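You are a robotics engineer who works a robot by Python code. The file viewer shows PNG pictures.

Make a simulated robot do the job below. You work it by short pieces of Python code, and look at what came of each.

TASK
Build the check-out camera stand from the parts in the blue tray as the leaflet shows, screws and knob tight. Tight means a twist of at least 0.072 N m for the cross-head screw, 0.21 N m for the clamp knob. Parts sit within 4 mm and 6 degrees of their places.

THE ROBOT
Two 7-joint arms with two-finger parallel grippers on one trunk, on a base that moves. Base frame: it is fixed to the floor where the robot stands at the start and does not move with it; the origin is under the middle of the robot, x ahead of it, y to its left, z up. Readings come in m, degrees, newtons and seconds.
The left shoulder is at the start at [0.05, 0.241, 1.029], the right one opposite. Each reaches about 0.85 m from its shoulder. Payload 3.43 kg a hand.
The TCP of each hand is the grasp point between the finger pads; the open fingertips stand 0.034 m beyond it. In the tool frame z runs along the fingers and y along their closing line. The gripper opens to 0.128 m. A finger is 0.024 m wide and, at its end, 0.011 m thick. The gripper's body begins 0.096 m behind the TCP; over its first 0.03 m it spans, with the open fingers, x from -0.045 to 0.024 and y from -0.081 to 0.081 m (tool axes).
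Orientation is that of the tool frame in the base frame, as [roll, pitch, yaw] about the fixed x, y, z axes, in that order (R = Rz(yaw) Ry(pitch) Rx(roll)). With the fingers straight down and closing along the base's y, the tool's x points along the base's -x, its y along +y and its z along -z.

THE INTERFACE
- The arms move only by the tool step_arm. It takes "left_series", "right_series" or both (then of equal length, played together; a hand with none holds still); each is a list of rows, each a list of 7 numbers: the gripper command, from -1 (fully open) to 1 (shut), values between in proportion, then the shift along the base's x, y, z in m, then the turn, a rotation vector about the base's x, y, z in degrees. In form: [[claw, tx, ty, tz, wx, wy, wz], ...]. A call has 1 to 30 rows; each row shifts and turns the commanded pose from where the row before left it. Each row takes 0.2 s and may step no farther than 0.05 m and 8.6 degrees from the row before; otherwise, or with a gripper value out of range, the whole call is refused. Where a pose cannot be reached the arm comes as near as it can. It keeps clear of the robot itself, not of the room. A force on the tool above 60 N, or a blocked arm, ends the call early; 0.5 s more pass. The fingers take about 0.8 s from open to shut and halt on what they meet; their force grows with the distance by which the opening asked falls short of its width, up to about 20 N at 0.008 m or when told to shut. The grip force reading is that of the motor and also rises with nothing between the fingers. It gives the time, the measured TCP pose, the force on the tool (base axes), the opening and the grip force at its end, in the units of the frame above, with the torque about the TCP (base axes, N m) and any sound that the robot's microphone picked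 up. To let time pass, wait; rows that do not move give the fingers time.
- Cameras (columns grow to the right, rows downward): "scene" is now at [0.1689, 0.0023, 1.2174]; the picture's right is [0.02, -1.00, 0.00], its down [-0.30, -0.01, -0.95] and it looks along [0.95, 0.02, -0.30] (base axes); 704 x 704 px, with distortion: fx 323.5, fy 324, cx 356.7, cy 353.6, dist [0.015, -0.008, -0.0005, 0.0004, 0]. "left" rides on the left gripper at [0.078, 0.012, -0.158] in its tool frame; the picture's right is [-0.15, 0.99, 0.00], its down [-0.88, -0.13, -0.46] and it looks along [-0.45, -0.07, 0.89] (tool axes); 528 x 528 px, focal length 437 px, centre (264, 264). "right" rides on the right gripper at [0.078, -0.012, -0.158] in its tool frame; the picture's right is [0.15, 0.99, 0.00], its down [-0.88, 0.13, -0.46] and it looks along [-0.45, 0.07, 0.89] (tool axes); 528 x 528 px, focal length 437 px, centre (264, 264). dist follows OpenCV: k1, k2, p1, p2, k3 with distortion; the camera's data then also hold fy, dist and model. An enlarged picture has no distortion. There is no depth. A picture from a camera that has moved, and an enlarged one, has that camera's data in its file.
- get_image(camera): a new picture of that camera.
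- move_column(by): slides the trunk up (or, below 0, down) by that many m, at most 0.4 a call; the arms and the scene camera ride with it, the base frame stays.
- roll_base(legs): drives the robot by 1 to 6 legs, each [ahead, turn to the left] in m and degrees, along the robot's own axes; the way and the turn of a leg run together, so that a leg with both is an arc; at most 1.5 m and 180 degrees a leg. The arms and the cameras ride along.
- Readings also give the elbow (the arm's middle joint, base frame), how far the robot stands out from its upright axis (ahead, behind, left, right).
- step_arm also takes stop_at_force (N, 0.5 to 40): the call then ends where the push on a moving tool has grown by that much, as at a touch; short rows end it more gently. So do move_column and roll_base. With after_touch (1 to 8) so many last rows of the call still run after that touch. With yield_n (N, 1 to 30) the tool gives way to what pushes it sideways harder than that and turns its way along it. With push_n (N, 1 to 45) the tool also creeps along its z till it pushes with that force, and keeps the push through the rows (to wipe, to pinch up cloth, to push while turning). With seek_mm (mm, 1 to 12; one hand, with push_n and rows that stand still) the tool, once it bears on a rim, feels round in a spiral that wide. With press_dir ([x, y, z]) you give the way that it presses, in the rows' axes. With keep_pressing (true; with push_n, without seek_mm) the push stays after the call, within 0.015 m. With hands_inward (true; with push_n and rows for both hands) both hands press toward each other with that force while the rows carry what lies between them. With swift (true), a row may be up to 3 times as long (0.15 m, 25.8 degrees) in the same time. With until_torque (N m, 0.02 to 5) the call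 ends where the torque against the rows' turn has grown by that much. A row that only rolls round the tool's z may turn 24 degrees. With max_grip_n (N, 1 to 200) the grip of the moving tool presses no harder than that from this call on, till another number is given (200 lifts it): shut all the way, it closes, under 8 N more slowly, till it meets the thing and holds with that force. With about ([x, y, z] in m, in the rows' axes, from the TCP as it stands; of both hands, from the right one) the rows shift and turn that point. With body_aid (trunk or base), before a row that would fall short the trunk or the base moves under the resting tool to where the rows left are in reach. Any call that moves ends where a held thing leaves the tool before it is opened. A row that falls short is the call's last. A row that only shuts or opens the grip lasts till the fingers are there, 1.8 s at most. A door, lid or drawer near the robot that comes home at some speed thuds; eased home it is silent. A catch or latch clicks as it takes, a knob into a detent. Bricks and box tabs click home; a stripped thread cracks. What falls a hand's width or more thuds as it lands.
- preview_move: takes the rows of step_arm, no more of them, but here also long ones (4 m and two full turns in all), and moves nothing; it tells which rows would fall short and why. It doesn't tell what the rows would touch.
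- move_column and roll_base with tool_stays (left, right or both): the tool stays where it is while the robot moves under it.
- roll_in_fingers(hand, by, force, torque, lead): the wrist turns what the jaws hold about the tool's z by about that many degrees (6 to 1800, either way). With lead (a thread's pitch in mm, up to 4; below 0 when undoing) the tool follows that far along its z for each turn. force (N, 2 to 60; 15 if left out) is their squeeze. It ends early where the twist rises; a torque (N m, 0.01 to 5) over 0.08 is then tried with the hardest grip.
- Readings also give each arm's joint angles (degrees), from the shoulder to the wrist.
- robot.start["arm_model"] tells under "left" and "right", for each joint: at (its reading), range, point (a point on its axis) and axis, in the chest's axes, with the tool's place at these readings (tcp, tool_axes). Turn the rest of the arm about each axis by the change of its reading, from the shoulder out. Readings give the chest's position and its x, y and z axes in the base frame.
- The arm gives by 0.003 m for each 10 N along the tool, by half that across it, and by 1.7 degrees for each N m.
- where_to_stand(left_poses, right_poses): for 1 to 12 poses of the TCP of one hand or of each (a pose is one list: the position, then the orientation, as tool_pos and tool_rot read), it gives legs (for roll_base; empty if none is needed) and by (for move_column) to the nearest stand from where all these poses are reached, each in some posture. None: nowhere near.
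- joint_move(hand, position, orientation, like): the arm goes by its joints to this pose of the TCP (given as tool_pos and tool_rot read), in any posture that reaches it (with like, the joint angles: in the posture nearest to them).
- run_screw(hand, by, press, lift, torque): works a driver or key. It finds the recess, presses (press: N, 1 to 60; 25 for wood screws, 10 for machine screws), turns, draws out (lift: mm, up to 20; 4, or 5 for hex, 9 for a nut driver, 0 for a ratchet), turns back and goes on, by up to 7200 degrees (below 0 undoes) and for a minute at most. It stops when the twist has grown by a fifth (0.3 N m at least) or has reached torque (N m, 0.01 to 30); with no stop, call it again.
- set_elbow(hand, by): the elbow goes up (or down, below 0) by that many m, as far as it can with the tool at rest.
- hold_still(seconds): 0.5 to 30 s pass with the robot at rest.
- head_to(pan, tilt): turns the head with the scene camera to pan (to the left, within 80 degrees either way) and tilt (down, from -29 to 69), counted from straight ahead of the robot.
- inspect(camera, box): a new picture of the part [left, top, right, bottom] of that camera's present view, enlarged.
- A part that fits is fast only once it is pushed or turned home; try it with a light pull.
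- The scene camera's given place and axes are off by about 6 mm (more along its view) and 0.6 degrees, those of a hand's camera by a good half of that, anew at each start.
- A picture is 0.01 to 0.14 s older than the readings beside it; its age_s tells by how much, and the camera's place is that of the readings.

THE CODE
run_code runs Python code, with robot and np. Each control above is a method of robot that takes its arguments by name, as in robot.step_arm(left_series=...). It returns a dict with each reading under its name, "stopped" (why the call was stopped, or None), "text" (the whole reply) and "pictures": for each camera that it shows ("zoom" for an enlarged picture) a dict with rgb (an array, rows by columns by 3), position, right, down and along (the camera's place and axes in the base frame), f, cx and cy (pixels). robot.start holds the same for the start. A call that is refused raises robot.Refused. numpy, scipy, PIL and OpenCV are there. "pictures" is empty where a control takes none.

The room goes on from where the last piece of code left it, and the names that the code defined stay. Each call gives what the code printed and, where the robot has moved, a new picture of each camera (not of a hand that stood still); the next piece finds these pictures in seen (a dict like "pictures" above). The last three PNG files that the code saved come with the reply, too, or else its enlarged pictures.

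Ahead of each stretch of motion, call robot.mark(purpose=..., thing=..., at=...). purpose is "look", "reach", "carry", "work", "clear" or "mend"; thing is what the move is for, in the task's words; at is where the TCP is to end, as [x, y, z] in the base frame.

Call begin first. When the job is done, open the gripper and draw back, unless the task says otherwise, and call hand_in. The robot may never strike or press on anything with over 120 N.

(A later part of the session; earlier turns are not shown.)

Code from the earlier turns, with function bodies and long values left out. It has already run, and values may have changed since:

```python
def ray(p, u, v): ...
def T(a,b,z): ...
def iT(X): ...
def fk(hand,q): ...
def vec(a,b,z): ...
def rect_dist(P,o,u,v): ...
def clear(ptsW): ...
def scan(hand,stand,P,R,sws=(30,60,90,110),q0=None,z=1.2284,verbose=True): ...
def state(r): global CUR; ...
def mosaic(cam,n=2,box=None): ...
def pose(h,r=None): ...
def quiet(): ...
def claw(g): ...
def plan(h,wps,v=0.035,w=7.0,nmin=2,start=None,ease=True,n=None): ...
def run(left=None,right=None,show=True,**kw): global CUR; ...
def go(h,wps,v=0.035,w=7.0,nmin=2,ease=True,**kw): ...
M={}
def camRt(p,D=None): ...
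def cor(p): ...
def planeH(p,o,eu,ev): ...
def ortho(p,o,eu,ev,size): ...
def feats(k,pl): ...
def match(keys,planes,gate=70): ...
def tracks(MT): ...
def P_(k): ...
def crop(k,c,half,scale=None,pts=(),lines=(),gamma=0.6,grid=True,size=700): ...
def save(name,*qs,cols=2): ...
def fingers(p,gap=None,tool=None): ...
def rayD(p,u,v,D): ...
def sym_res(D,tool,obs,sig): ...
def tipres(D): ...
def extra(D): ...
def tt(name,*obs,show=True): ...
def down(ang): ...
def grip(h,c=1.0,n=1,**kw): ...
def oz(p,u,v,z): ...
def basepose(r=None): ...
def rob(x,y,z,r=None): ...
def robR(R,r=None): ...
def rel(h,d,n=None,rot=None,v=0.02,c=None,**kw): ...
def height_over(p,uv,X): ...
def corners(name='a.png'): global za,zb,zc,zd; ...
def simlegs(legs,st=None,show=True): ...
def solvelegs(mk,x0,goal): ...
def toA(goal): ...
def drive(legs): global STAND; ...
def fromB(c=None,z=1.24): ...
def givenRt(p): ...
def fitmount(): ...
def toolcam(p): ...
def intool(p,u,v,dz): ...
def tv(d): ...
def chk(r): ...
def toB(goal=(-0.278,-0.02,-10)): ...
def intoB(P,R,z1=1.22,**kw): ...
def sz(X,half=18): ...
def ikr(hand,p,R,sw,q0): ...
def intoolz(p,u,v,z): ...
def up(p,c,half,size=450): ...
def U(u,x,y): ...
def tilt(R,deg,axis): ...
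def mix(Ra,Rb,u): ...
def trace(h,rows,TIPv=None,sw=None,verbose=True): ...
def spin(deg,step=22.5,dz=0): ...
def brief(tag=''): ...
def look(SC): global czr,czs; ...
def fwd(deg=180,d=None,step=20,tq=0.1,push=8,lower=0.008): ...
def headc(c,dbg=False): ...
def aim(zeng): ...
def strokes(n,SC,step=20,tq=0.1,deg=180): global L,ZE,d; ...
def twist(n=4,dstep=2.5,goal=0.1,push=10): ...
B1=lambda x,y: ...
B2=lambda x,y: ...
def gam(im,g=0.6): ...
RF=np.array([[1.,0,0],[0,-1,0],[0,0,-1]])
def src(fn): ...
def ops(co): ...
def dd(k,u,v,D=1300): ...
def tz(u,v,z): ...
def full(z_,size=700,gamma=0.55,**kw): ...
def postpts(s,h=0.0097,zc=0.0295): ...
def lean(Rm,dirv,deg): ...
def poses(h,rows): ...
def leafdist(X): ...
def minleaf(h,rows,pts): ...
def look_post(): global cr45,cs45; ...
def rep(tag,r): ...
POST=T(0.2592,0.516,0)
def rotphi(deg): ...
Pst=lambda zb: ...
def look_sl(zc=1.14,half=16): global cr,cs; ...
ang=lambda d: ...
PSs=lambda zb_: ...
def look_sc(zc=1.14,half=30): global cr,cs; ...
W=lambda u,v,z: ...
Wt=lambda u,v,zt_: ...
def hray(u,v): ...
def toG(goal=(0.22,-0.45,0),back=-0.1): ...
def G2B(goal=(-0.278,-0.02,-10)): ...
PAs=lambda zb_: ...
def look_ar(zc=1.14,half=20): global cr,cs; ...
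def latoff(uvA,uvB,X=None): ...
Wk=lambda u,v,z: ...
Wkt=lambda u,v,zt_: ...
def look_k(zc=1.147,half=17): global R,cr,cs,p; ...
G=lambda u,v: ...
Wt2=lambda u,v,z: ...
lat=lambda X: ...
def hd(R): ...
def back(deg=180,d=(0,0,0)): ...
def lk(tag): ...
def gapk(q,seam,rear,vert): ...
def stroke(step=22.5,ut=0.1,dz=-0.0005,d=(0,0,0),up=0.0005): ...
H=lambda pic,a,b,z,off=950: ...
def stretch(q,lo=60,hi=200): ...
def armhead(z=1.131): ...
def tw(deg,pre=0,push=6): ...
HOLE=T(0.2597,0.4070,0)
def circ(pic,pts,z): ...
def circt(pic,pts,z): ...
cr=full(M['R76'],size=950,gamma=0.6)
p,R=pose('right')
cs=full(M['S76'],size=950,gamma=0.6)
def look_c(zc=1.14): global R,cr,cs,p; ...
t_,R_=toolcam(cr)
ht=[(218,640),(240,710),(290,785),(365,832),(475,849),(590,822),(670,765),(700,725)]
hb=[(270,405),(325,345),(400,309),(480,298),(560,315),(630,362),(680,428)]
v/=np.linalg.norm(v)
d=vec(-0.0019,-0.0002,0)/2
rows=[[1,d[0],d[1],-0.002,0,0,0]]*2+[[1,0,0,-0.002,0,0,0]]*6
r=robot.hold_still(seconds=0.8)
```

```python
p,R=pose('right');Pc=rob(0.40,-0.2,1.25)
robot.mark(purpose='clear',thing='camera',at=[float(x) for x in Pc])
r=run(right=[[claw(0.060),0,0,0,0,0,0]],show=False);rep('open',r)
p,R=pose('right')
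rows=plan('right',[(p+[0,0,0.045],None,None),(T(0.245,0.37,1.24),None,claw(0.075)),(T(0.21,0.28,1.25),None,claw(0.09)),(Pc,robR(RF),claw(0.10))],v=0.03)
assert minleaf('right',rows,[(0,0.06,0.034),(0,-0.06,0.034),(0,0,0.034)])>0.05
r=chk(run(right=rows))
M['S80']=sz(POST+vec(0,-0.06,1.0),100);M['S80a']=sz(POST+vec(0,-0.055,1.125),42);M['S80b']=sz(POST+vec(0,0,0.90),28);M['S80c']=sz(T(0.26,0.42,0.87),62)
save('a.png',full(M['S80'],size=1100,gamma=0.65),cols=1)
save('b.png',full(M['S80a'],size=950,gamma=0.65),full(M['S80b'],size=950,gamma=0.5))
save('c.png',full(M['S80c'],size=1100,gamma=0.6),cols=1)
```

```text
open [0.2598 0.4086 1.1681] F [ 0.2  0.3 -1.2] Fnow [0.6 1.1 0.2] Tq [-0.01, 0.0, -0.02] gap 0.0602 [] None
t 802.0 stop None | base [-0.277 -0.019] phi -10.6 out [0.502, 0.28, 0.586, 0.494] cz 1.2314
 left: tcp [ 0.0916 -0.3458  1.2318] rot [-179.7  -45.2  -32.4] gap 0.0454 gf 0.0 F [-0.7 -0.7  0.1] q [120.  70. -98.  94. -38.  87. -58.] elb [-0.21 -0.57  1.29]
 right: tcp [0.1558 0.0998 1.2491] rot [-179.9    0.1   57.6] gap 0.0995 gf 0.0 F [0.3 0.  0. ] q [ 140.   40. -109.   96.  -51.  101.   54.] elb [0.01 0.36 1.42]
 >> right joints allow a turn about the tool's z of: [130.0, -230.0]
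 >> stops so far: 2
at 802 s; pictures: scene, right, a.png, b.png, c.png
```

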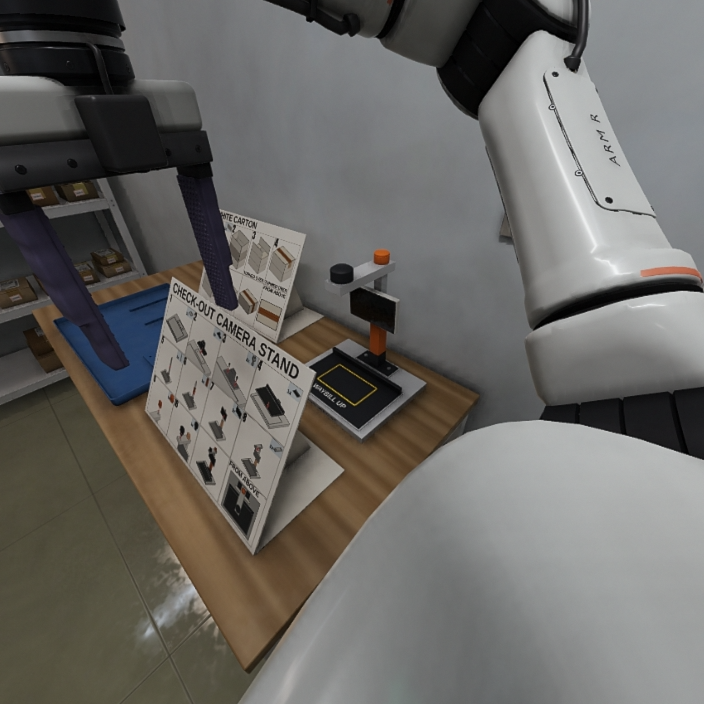

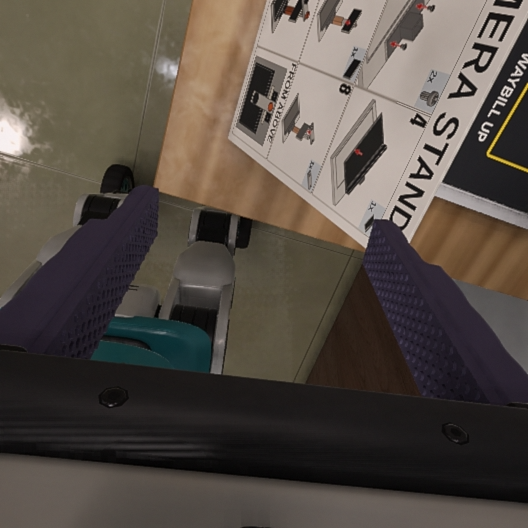

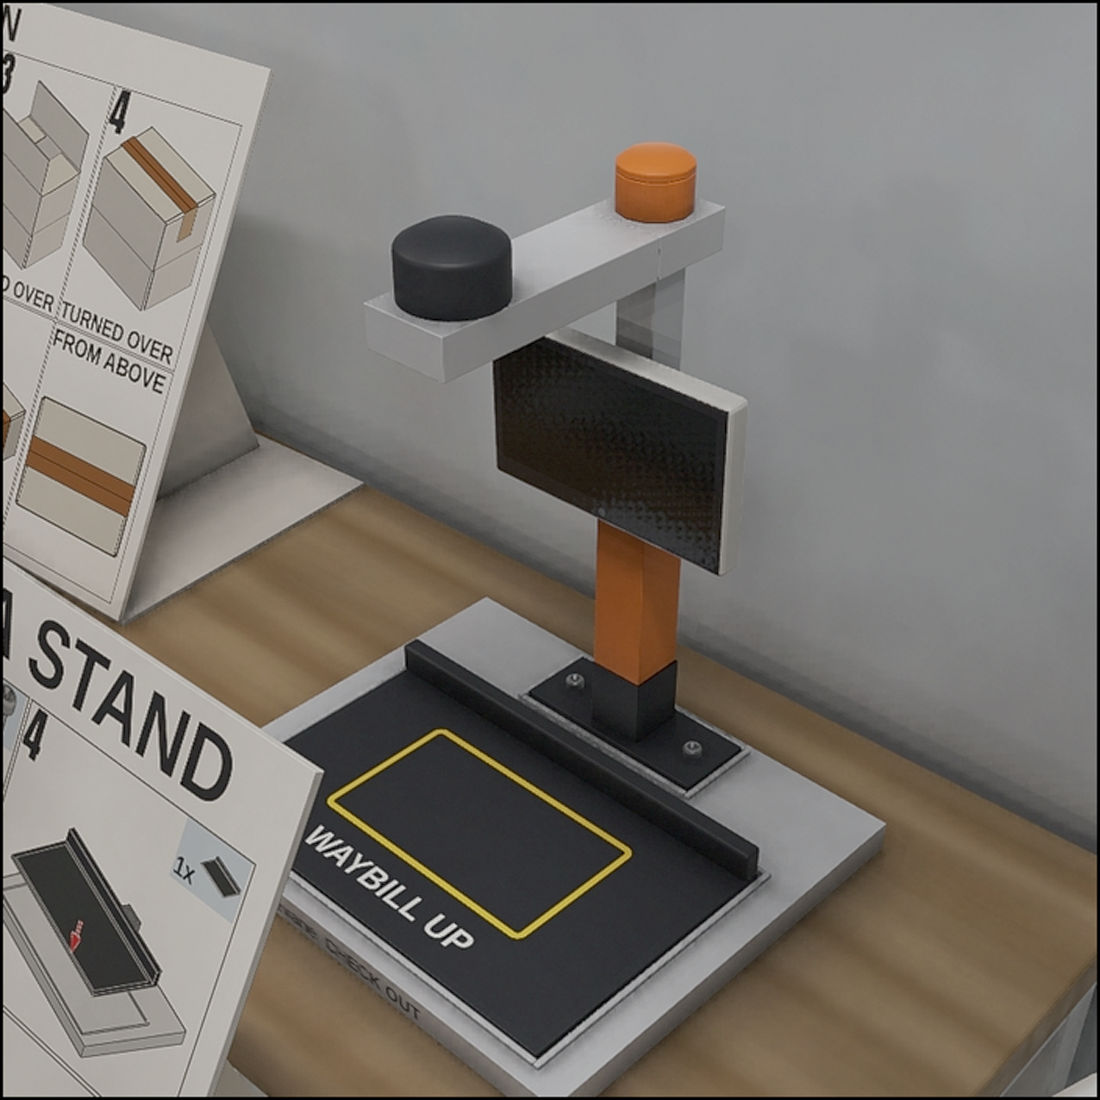

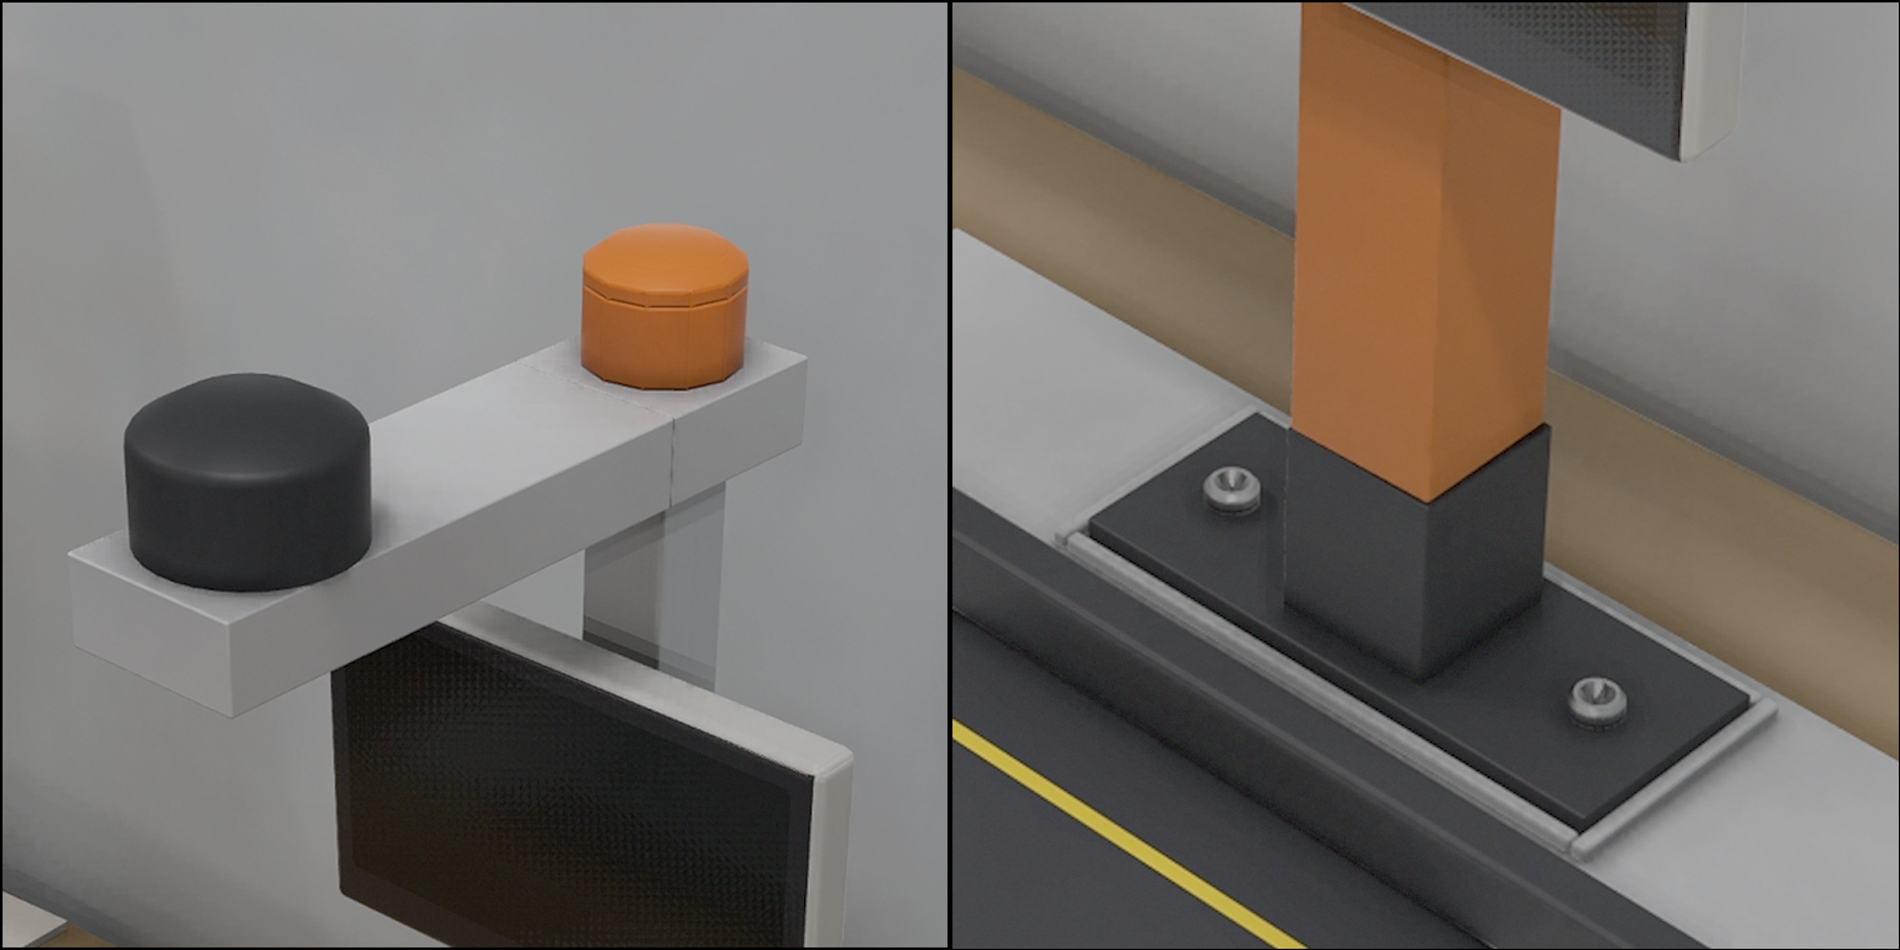

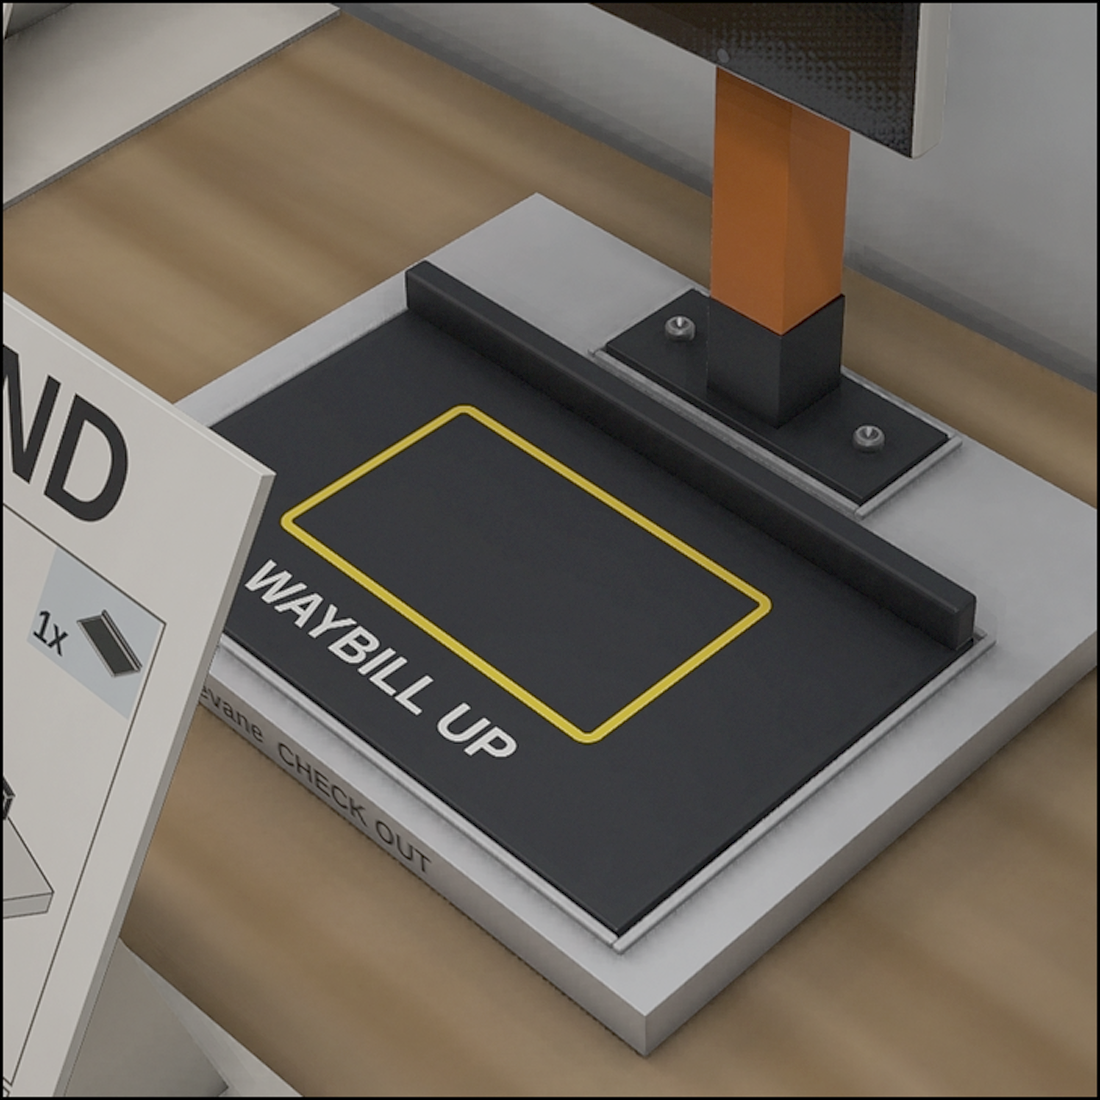

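```python
def onb(pic,u,v,b):
    o,d=ray(cor(pic),u,v);o_=iT(o);d_=tv(d);return o_+d_*(b-o_[1])/d_[1]
f0=full(M['S65w'],size=950,gamma=0.65);f1=full(M['S80c'],size=1100,gamma=0.6);f2=full(M['S80'],size=1100,gamma=0.65)
print('screen dot over socket rim: before',(onb(f0,532,701,0.489)-onb(f0,580,914,0.5015)).round(4),'now',(onb(f1,722,56,0.489)-onb(f1,781,333,0.5015)).round(4))
print('headings: screen',H(f2,(720,573),(498,468),1.008,0),'base',H(f2,(886,826),(486,597),0.866,0),'platen',H(f1,(768,604),(463,407),0.87,0))
fa=full(M['S80a'],size=950,gamma=0.65)
print('arm now',H(fa,(230,625),(807,357),1.131,0),'arm when first seated',H(f0,(331,505),(681,323),1.131,0))
```

```text
screen dot over socket rim: before [ 0.015  -0.0125  0.0932] now [ 0.0142 -0.0125  0.0932]
headings: screen -1.15 base 0.79 platen 0.55
arm now 89.44 arm when first seated 86.53
at 802 s; pictures: none, as the robot has not moved
```

Request:
hand_in()

```text
Handed in.
```

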